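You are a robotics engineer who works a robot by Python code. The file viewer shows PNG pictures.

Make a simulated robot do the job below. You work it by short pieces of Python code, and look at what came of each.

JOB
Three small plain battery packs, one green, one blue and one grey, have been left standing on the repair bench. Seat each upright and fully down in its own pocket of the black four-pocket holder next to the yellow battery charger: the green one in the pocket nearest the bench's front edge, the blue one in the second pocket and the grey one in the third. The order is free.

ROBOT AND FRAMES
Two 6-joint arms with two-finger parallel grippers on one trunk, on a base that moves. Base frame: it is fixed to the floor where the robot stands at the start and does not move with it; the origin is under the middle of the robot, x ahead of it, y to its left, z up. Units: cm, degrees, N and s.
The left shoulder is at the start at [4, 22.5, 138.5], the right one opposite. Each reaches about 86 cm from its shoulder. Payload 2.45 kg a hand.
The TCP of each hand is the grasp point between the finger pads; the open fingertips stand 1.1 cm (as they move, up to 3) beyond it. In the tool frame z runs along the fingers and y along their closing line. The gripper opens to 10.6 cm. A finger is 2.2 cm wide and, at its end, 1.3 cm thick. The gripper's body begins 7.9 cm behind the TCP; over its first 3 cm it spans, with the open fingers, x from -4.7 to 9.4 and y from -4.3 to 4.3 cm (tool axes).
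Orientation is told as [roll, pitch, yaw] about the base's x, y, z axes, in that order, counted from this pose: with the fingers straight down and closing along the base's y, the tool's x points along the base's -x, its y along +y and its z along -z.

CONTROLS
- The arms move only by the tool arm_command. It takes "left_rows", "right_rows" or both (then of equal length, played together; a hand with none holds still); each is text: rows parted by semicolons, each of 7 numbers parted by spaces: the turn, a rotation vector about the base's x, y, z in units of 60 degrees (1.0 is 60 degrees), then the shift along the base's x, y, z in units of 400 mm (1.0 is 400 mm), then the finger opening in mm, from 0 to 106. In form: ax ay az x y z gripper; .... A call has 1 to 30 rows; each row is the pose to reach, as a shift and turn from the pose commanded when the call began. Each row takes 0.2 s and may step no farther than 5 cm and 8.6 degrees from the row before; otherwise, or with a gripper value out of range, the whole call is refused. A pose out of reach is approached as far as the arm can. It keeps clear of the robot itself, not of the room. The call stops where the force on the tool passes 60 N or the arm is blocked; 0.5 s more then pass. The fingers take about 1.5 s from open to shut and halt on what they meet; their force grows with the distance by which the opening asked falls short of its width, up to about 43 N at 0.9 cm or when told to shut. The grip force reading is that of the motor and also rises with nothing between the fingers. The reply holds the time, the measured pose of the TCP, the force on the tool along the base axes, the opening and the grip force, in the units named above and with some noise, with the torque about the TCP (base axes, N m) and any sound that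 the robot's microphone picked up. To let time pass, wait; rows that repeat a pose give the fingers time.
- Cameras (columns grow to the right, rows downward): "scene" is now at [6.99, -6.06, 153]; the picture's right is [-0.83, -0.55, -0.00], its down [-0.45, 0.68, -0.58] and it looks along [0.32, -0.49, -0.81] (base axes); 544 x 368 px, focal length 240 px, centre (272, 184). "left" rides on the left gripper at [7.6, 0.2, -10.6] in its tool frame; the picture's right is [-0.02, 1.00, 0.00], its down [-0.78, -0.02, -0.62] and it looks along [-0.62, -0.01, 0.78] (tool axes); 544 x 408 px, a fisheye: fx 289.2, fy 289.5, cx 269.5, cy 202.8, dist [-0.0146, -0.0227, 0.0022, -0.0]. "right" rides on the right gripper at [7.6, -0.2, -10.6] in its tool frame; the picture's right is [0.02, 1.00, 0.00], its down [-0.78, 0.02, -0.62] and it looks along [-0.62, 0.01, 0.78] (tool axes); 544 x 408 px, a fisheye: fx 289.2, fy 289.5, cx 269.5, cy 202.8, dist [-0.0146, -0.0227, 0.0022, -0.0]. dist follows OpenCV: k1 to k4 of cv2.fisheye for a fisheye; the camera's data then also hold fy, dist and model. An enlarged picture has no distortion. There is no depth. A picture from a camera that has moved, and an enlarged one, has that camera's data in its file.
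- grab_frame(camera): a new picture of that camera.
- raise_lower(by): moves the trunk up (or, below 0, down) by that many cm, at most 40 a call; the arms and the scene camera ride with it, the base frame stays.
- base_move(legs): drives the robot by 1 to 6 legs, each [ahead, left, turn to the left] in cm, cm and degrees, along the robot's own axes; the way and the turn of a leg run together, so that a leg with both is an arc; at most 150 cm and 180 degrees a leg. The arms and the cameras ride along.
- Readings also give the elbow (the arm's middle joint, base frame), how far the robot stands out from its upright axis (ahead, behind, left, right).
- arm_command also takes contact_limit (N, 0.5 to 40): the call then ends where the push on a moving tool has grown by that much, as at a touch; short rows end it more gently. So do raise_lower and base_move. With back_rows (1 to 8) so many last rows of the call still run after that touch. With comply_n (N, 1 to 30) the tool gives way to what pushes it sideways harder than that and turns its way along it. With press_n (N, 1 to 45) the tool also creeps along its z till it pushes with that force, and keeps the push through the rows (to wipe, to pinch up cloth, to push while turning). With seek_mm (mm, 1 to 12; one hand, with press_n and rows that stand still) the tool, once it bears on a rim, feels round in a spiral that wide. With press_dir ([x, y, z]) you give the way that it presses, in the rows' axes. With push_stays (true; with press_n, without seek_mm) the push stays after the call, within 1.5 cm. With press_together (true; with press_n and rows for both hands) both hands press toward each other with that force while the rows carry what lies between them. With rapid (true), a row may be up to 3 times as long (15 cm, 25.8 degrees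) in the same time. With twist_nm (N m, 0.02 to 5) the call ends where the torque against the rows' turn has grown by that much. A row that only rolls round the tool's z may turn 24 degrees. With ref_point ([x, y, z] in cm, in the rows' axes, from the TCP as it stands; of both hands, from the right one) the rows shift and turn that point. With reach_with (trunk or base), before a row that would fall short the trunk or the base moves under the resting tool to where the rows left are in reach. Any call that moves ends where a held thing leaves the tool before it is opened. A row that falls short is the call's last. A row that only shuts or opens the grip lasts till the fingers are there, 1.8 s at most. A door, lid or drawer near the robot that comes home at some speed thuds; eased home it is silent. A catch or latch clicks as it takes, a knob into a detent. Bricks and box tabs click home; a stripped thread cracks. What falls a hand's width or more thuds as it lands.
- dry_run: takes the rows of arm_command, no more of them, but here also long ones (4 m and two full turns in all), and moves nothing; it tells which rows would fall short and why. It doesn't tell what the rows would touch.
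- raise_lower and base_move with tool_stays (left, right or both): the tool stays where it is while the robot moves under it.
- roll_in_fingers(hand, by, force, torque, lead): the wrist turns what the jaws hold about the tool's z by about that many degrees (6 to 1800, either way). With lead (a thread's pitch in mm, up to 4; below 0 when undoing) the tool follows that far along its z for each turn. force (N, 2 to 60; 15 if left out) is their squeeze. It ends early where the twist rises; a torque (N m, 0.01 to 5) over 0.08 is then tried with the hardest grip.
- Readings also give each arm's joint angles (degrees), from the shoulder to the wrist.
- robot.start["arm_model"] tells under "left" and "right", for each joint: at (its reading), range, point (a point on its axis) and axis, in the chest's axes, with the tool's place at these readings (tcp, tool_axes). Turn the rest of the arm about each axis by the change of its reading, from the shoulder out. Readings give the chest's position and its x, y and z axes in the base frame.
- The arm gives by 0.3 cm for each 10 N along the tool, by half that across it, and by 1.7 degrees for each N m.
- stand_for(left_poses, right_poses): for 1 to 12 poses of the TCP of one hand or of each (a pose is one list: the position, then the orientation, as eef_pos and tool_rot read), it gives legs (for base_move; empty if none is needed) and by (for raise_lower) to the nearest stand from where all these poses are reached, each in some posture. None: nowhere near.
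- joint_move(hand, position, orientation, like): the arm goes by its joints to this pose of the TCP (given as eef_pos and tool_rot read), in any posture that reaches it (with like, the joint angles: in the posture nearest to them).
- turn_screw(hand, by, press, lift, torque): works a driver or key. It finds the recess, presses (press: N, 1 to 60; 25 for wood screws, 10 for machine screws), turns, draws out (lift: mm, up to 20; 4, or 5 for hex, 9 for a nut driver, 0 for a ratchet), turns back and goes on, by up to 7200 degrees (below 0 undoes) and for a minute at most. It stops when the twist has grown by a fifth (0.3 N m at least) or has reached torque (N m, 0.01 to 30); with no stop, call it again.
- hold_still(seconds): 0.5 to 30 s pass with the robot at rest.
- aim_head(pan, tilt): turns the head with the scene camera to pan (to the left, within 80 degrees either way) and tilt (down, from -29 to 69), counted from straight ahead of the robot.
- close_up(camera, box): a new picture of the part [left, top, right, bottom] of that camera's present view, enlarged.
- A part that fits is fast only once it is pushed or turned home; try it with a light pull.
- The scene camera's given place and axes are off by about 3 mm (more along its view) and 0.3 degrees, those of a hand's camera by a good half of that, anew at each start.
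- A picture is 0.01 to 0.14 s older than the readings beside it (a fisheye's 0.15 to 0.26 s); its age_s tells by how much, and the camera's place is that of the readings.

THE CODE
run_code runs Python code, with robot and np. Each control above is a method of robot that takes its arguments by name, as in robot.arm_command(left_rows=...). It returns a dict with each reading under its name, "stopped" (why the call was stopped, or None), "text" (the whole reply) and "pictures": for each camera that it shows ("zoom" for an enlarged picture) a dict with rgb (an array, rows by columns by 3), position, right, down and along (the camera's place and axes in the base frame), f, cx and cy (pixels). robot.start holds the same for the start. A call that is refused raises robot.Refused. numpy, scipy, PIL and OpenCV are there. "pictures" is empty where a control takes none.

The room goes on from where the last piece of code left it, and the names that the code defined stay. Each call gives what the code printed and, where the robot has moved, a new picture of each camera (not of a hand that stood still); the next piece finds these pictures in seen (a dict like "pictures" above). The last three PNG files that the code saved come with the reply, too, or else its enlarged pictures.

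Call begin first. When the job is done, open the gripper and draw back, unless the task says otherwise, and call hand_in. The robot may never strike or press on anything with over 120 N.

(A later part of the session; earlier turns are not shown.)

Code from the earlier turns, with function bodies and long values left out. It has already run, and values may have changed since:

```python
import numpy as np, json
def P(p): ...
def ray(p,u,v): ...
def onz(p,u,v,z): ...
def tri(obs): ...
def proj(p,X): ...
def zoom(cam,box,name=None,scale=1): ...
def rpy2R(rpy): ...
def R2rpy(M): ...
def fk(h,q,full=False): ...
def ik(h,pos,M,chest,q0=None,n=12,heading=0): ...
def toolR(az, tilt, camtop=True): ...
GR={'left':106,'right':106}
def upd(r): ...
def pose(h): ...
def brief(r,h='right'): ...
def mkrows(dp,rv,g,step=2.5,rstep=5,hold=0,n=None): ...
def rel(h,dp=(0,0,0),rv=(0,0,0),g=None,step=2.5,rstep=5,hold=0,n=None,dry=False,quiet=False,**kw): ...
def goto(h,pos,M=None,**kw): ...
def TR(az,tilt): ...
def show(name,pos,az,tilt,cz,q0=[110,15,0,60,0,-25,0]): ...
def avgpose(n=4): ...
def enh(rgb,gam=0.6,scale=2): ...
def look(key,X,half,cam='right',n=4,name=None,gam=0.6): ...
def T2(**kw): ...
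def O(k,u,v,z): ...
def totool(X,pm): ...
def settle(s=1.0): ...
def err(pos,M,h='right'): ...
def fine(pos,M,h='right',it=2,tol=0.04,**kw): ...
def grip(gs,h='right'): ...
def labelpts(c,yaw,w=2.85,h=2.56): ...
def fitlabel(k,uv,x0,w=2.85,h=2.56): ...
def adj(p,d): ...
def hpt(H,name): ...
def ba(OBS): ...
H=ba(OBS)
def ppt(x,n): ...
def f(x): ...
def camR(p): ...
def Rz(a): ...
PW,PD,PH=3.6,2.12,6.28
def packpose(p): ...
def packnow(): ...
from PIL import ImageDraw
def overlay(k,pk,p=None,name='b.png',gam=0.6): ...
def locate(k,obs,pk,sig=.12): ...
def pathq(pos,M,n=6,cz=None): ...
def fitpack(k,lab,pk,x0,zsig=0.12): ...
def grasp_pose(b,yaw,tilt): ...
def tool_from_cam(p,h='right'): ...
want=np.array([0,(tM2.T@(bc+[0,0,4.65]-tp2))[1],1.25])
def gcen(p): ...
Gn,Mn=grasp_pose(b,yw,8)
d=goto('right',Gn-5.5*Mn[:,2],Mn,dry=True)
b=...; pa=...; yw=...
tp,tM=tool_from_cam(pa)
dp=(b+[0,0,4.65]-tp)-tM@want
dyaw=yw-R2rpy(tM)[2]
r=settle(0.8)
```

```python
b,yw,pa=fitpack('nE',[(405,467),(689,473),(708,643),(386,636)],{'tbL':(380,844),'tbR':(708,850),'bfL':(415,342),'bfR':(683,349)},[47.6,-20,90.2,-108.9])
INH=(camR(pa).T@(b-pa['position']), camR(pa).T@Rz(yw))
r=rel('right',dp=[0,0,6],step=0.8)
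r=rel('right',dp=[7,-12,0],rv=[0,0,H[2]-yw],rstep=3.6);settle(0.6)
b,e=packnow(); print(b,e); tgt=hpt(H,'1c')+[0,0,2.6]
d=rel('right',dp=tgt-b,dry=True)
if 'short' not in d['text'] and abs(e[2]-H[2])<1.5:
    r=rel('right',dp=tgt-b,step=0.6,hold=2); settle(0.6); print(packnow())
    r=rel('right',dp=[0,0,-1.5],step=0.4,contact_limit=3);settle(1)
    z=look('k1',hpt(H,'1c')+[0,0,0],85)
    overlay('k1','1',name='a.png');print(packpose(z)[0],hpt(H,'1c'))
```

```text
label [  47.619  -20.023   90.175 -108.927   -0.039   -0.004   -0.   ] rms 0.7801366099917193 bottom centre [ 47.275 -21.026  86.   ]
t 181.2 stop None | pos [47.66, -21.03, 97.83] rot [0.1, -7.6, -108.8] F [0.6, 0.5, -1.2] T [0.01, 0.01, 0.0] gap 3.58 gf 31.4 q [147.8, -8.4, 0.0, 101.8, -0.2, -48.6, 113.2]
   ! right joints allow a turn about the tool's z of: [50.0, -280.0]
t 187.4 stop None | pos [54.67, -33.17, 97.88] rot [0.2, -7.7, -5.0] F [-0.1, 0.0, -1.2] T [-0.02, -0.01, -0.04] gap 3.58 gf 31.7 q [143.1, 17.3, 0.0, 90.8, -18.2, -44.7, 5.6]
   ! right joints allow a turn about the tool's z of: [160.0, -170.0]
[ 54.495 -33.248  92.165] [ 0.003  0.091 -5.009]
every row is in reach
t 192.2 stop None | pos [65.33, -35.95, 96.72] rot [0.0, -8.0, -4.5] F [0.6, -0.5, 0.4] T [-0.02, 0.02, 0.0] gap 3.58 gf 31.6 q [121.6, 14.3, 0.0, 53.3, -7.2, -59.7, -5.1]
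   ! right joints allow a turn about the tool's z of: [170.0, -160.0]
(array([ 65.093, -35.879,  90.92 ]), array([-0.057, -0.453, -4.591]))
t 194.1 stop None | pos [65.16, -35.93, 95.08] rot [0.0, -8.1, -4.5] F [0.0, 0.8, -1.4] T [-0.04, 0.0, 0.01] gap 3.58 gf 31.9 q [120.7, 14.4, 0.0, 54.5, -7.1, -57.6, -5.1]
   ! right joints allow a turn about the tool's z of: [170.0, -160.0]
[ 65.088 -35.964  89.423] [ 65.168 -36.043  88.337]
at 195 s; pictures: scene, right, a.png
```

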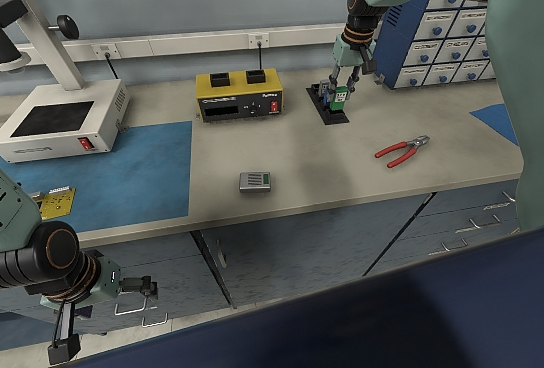

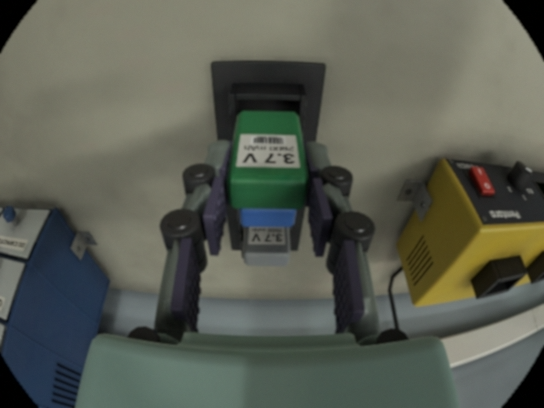

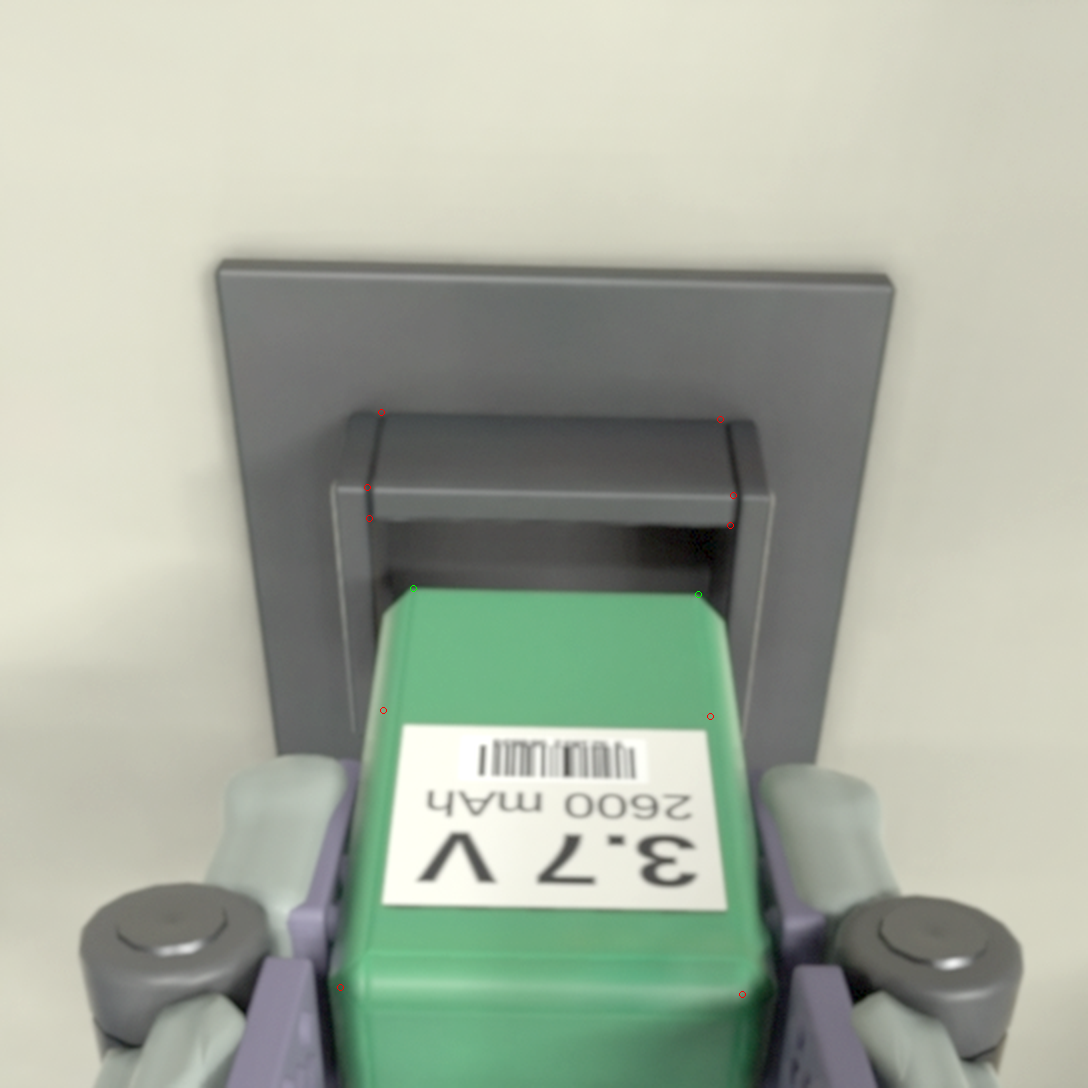

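```python
p,off,e=locate('k1',{'PFL':(218,272),'PFR':(893,288),'1foL':(370,488),'1foR':(738,495),'1fiL':(372,518),'1fiR':(735,526),'1fbL':(382,412),'1fbR':(726,420)},'1')
if np.abs(off[:2]).max()<0.3:
    r=rel('right',dp=[-off[0],-off[1],-0.4],n=2,contact_limit=3)
    r=rel('right',dp=[0,0,-(off[2]-0.4)-0.8],step=0.15,contact_limit=3);r=settle(0.8);brief(r)
    z=look('k2',hpt(H,'1c'),85)
    overlay('k2','1',name='a.png');print(packpose(z)[0],hpt(H,'1c'))
```

```text
cam corr [ 0.011 -0.034 -0.022 -0.     0.018 -0.008] rms 0.48776323476477246
pack bottom minus rim centre [-0.074  0.043  1.062] rot err [ 0.002 -0.335 -0.068]
t 196.0 stop None | pos [65.13, -36.01, 94.62] rot [0.0, -8.1, -4.5] F [-0.2, 0.4, -0.3] T [0.01, -0.01, 0.03] gap 3.58 gf 32.1 q [120.3, 14.5, 0.0, 54.5, -7.1, -57.1, -5.2]
   ! right joints allow a turn about the tool's z of: [170.0, -160.0]
t 198.6 stop None | pos [65.32, -35.99, 93.41] rot [0.0, -8.1, -4.5] F [-0.1, 1.2, -1.1] T [-0.04, 0.01, 0.0] gap 3.58 gf 31.7 q [118.6, 14.4, 0.0, 54.1, -6.7, -55.9, -5.4]
   ! right joints allow a turn about the tool's z of: [170.0, -160.0]
t 199.4 stop None | pos [65.34, -35.99, 93.41] rot [0.0, -8.1, -4.5] F [0.2, -0.1, -0.8] T [0.0, 0.01, 0.0] gap 3.58 gf 31.7 q [118.6, 14.4, 0.0, 54.1, -6.7, -55.9, -5.4]
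[ 65.179 -36.001  87.512] [ 65.168 -36.043  88.337]
at 199 s; pictures: scene, right, a.png
```

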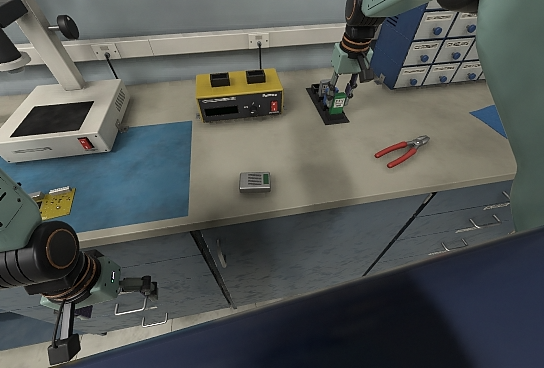

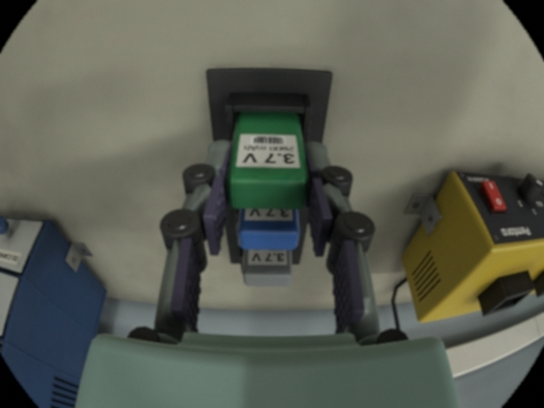

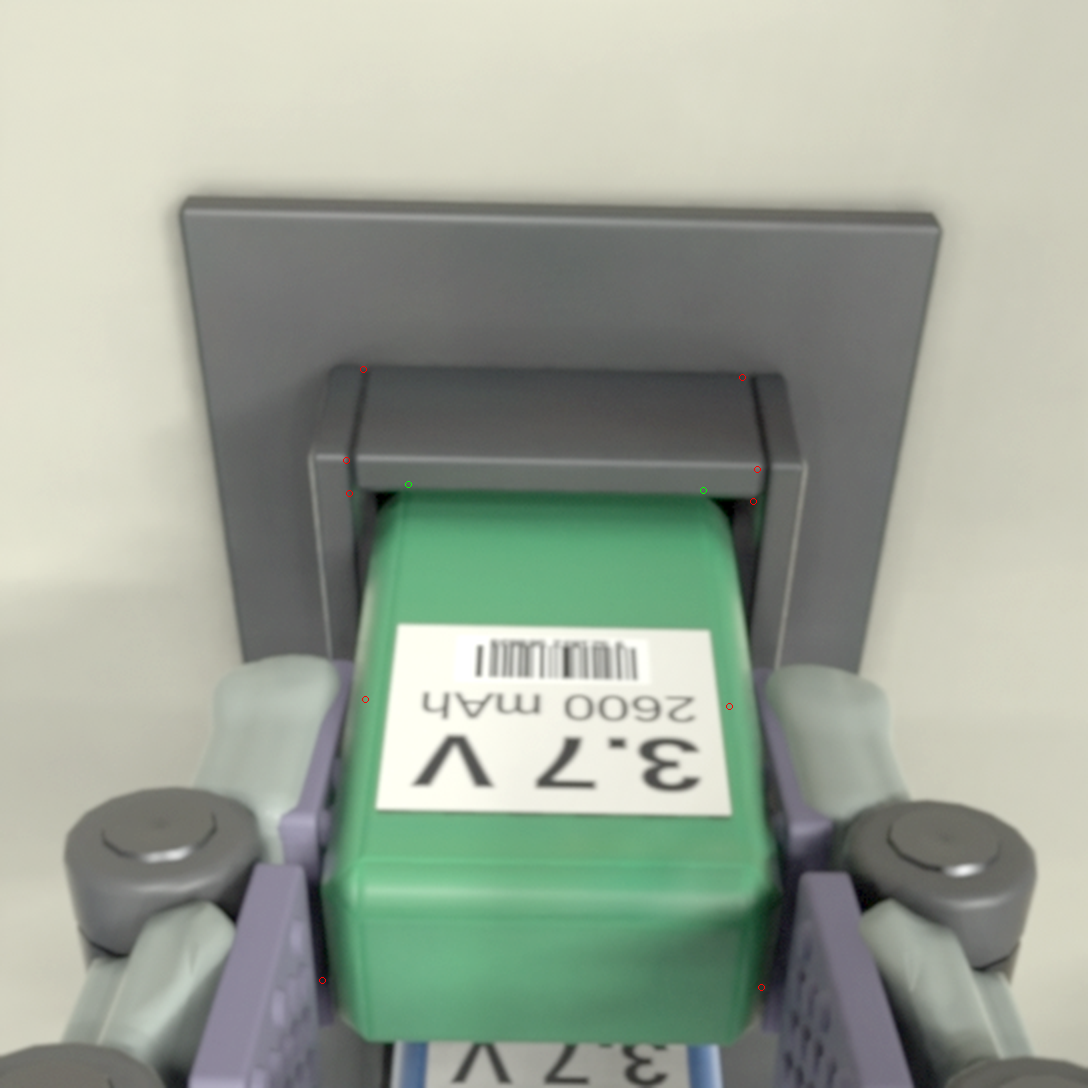

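```python
r=rel('right',dp=[0,0,-1.55],step=0.12,contact_limit=4);r=settle(0.8);brief(r)
r=rel('right',dp=[0,0,-0.2],n=2,contact_limit=10);r=settle(1.0);brief(r)
b,e=packnow();print(b,e)
if b[2]<86.65 and r['right_force'][2]>2:
    r=rel('right',dp=[0,0,0.15],n=2)
    r=grip([33,37,42,50,62,62])
    Mn=pose('right')[1]
    r=rel('right',dp=-7.5*Mn[:,2],step=0.8)
    r=rel('right',dp=[-7,0.5,1],step=1.5,g=106);settle(0.8)
    z=look('d1',hpt(H,'2c')+[0,0,1.5],75,name='a.png')
```

```text
t 202.5 stop stopped in row 13 (right hand): the force on the tool changed by as much as was asked; the commanded pose now lies on the row's line, as far along as the tool got | pos [65.15, -36.09, 92.3] rot [0.0, -8.0, -4.5] F [-0.1, 1.1, 0.4] T [0.0, 0.02, -0.03] gap 3.58 gf 31.8 q [117.8, 14.5, 0.0, 54.5, -6.5, -54.8, -5.5]
   ! right joints allow a turn about the tool's z of: [170.0, -160.0]
   ! stopped in row 13 (right hand): the force on the tool changed by as much as was asked; the commanded pose now lies on the row's line, as far along as the tool got
t 203.3 stop None | pos [65.14, -36.08, 92.3] rot [0.0, -8.1, -4.5] F [0.3, 0.6, -0.4] T [0.02, 0.02, -0.02] gap 3.58 gf 32.2 q [117.8, 14.5, 0.0, 54.5, -6.5, -54.7, -5.5]
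t 204.1 stop None | pos [65.34, -36.08, 92.23] rot [0.0, -8.1, -4.5] F [0.0, -1.3, 5.1] T [0.02, 0.07, 0.02] gap 3.58 gf 31.6 q [117.5, 14.4, 0.0, 53.9, -6.4, -55.0, -5.6]
   ! right joints allow a turn about the tool's z of: [170.0, -160.0]
t 205.1 stop None | pos [65.34, -36.07, 92.23] rot [0.0, -8.1, -4.4] F [-0.9, -0.6, 4.7] T [-0.03, 0.07, -0.02] gap 3.58 gf 31.9 q [117.5, 14.4, 0.0, 54.0, -6.5, -54.9, -5.5]
[ 65.195 -36.065  86.419] [-0.036 -0.381 -4.546]
t 205.6 stop None | pos [65.34, -36.07, 92.23] rot [0.0, -8.1, -4.4] F [0.1, -0.1, 2.4] T [0.01, 0.03, 0.02] gap 3.58 gf 31.7 q [117.6, 14.4, 0.0, 54.1, -6.5, -54.9, -5.5]
   ! right joints allow a turn about the tool's z of: [170.0, -160.0]
t 207.8 stop None | pos [65.32, -36.02, 92.06] rot [0.3, -7.6, -4.6] F [0.0, 0.9, -0.4] T [-0.01, 0.0, -0.02] gap 6.13 gf 0.1 q [117.0, 14.4, 0.0, 53.1, -6.2, -55.8, -5.7]
   ! right joints allow a turn about the tool's z of: [170.0, -160.0]
t 210.4 stop None | pos [64.09, -35.88, 99.66] rot [0.3, -7.6, -4.5] F [-0.4, -0.8, -0.5] T [0.0, 0.02, 0.01] gap 6.13 gf 0.0 q [126.1, 14.7, 0.0, 56.1, -8.3, -61.7, -4.6]
   ! right joints allow a turn about the tool's z of: [170.0, -160.0]
t 212.0 stop None | pos [57.4, -35.51, 100.61] rot [0.2, -8.0, -4.5] F [-1.2, -0.2, 0.1] T [-0.02, 0.0, -0.05] gap 10.54 gf 0.0 q [140.9, 18.4, 0.0, 80.7, -16.5, -51.9, 1.0]
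   ! right joints allow a turn about the tool's z of: [170.0, -170.0]
at 213 s; pictures: scene, right, a.png
```

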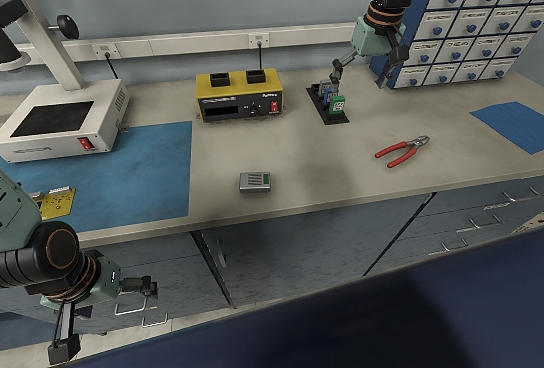

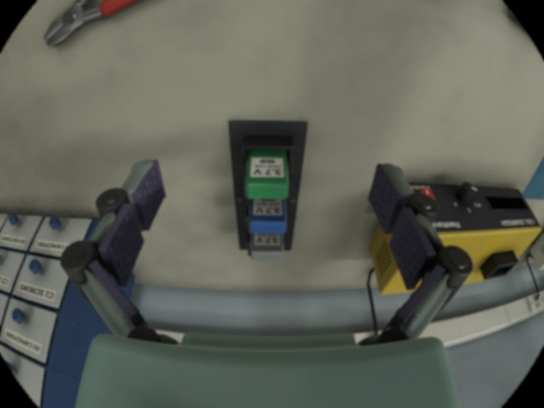

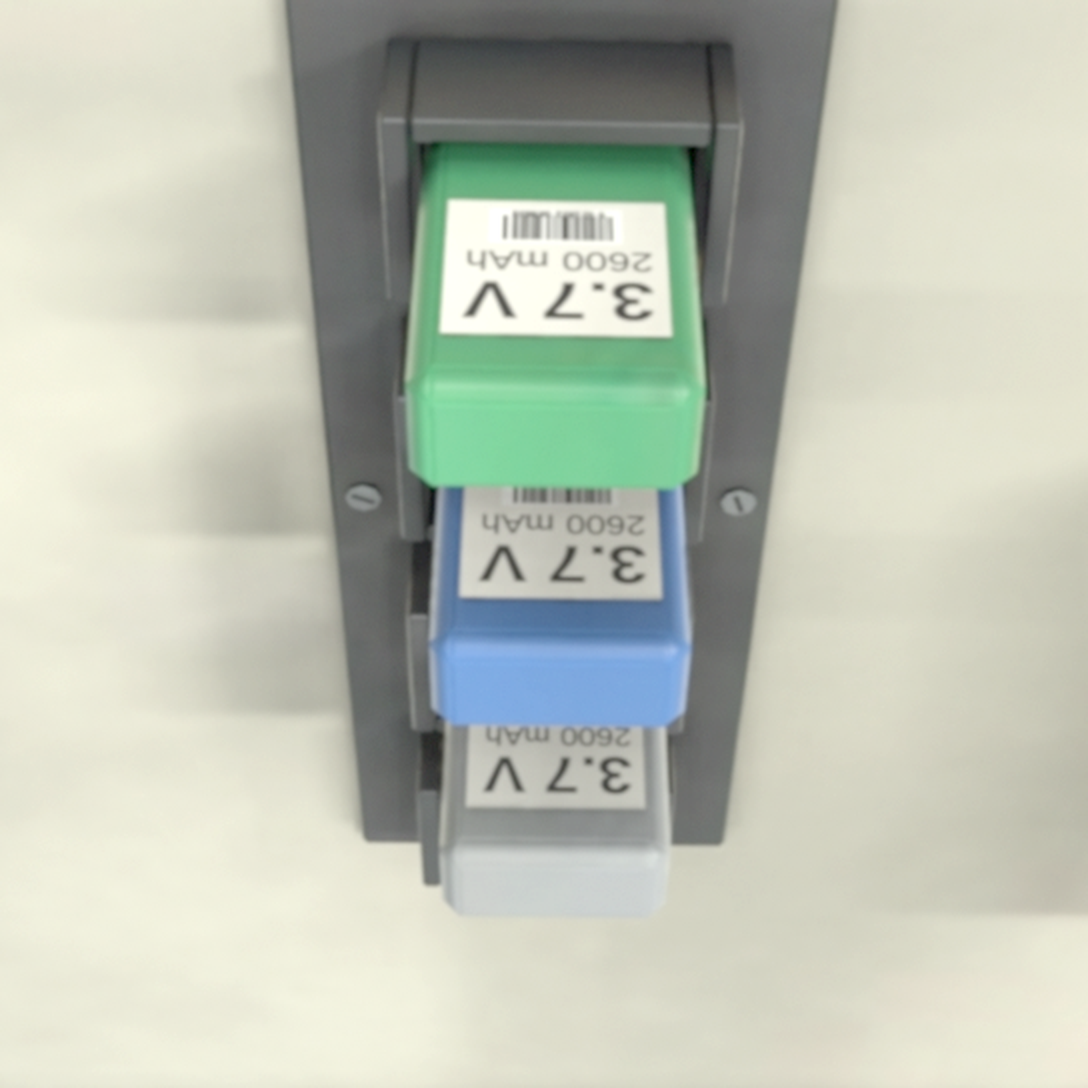

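```python
r=goto('right',[57,-30,104],TR(-20,5),step=1.2,rstep=3)
d=goto('right',[60,-25,103],TR(-75,12),dry=True)
if 'short' not in d['text']:
    r=goto('right',[60,-25,103],TR(-75,12),step=1,rstep=3,hold=2);settle(1.0)
    z=look('side',hpt(H,'2c')+[1.5,0,1],100)
    im=enh(z['rgb'],0.6);dr=ImageDraw.Draw(im)
    for k in '123':
        c=hpt(H,k+'c');c[2]=H[3]
        P4=[tuple((proj(z,c+Rz(H[2])@np.array([sx*(PD/2-.28),sy*1.5,PH]))+.25)*2) for sx,sy in [(-1,-1),(1,-1),(1,1),(-1,1),(-1,-1)]]
        dr.line(P4,fill=(255,0,0),width=1)
    im.rotate(180).save('a.png')
```

```text
t 214.4 stop None | pos [56.89, -29.87, 103.89] rot [0.0, -5.0, -19.9] F [0.2, -0.1, 0.2] T [-0.01, 0.01, 0.0] gap 10.54 gf 0.0 q [142.8, 9.4, 0.0, 79.7, -10.4, -58.2, 19.2]
   ! right joints allow a turn about the tool's z of: [150.0, -190.0]
every row is in reach
t 218.9 stop None | pos [60.03, -25.1, 103.1] rot [0.1, -12.0, -75.4] F [-0.3, 0.7, -0.4] T [-0.02, -0.02, -0.02] gap 10.54 gf 0.0 q [135.5, -2.2, 0.0, 69.8, -11.4, -63.3, 81.8]
   ! right joints allow a turn about the tool's z of: [90.0, -250.0]
at 220 s; pictures: scene, right, a.png
```

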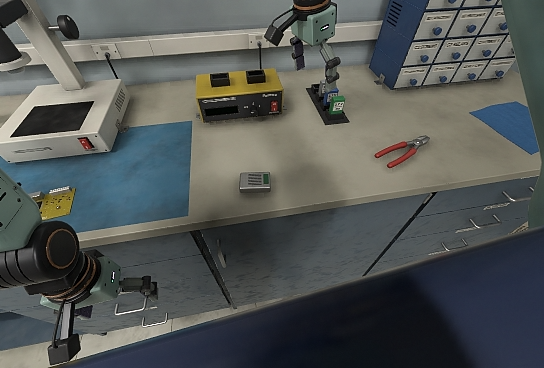

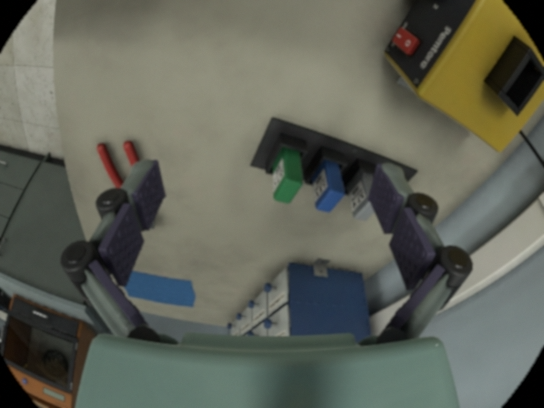

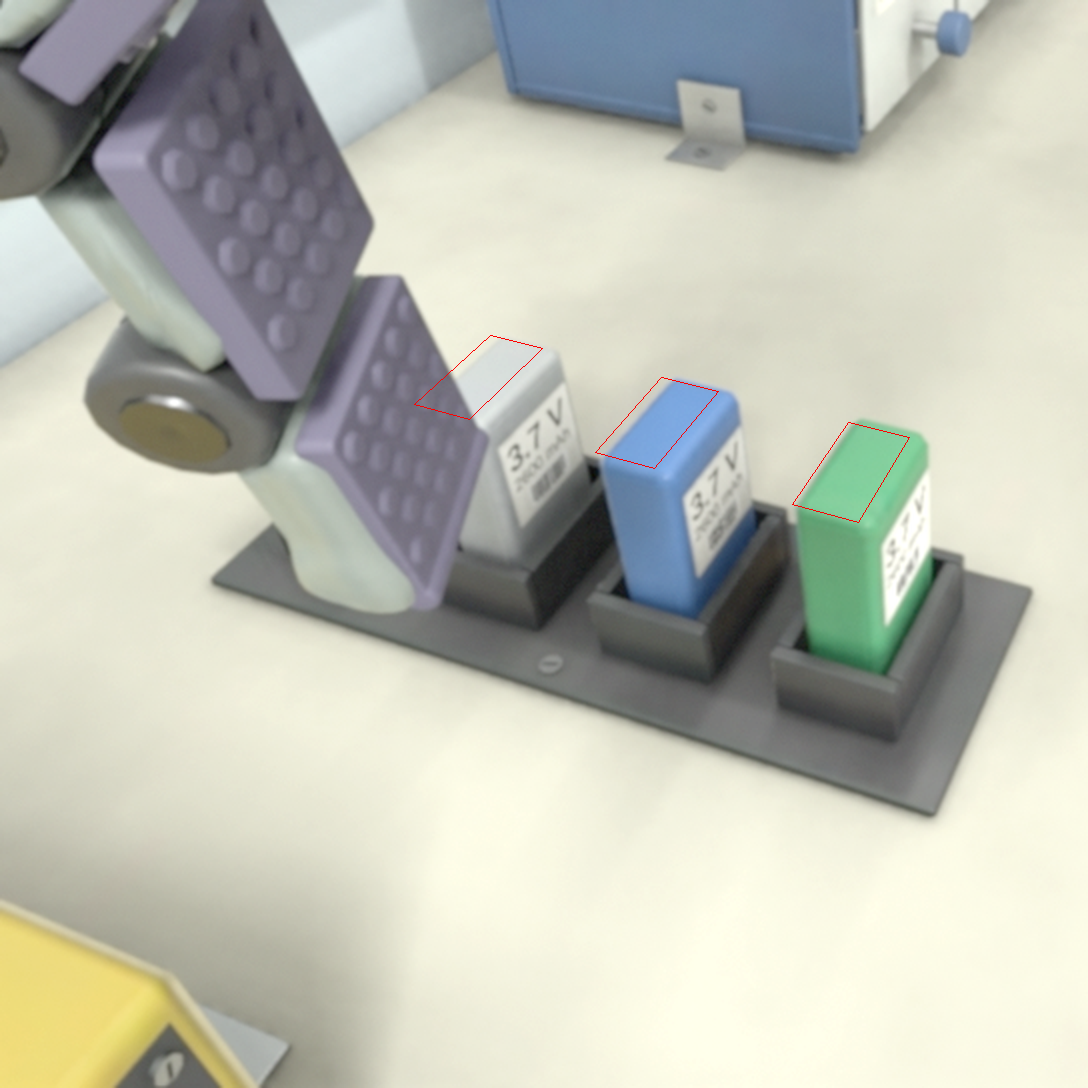

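```python
r=goto('right',[52,-30,104],TR(-5,5),step=1,rstep=3)
r=upd(robot.raise_lower(by=24));brief(r)
d=goto('right',[42,-36,112],TR(0,0),dry=True)
if 'short' not in d['text']: r=goto('right',[42,-36,112],TR(0,0),step=1.2)
r=settle(4)
z=look('fin',hpt(H,'2c')+[0,0,1],45,name='a.png')
zz=zoom('scene',[190,110,400,252]);enh(zz['rgb'],0.8).save('b.png')
```

```text
t 225.1 stop None | pos [51.83, -30.02, 104.0] rot [-0.1, -5.4, -4.7] F [-0.5, -0.4, 0.0] T [0.02, -0.01, 0.01] gap 10.54 gf 0.0 q [151.6, 12.7, 0.0, 93.9, -14.0, -52.4, 6.2]
   ! right joints allow a turn about the tool's z of: [160.0, -170.0]
t 228.7 stop None | pos [51.98, -29.92, 127.76] rot [-0.2, -5.2, -4.8] F [0.6, -0.2, -0.3] T [0.02, -0.05, -0.01] gap 10.54 gf 0.1 q [151.6, 12.7, 0.0, 94.0, -13.9, -52.6, 6.3]
every row is in reach
t 233.2 stop None | pos [42.08, -36.28, 112.06] rot [0.2, -0.3, 0.1] F [-0.6, -0.3, 0.1] T [0.03, 0.0, 0.01] gap 10.54 gf 0.2 q [145.2, 36.1, 0.0, 112.5, -50.7, -38.4, 21.0]
   ! right joints allow a turn about the tool's z of: [150.0, -190.0]
at 237 s; pictures: scene, right, left, a.png, b.png
```

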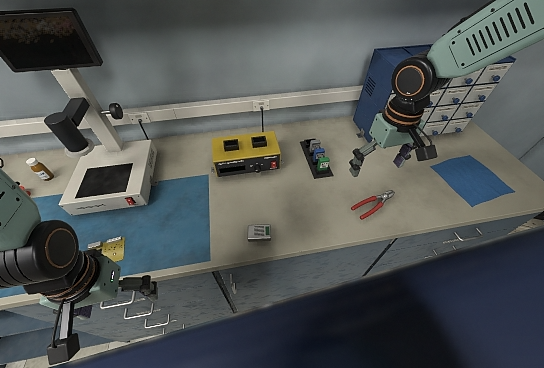

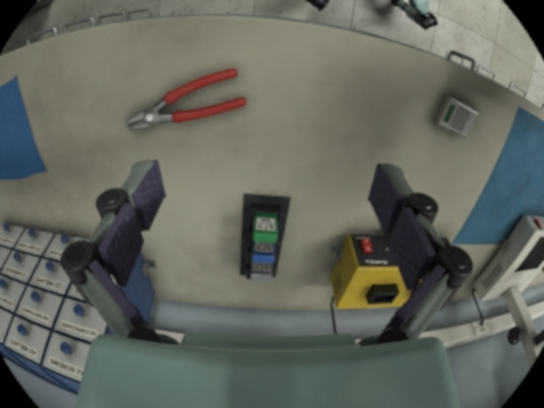

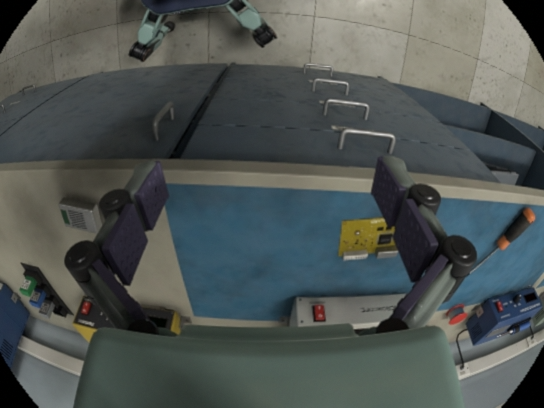

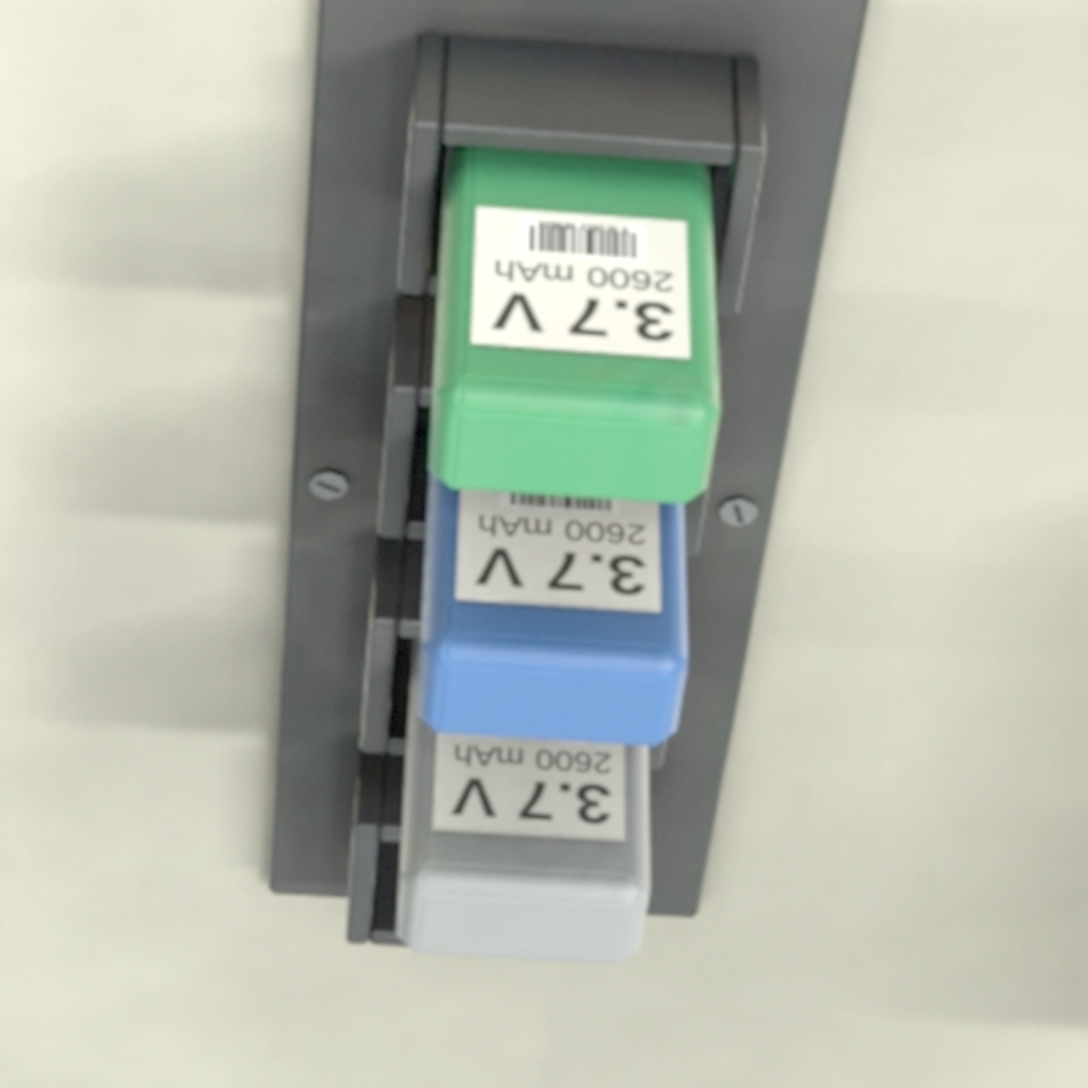

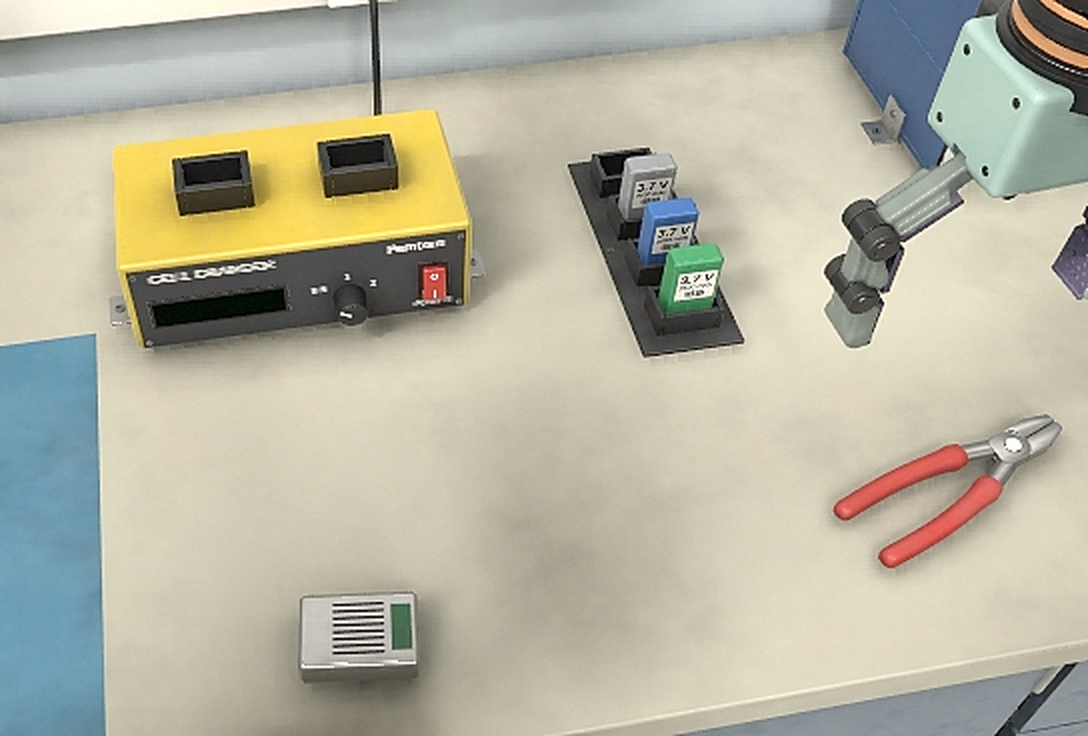

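Request:
hand_in()

```text
Handed in.
```

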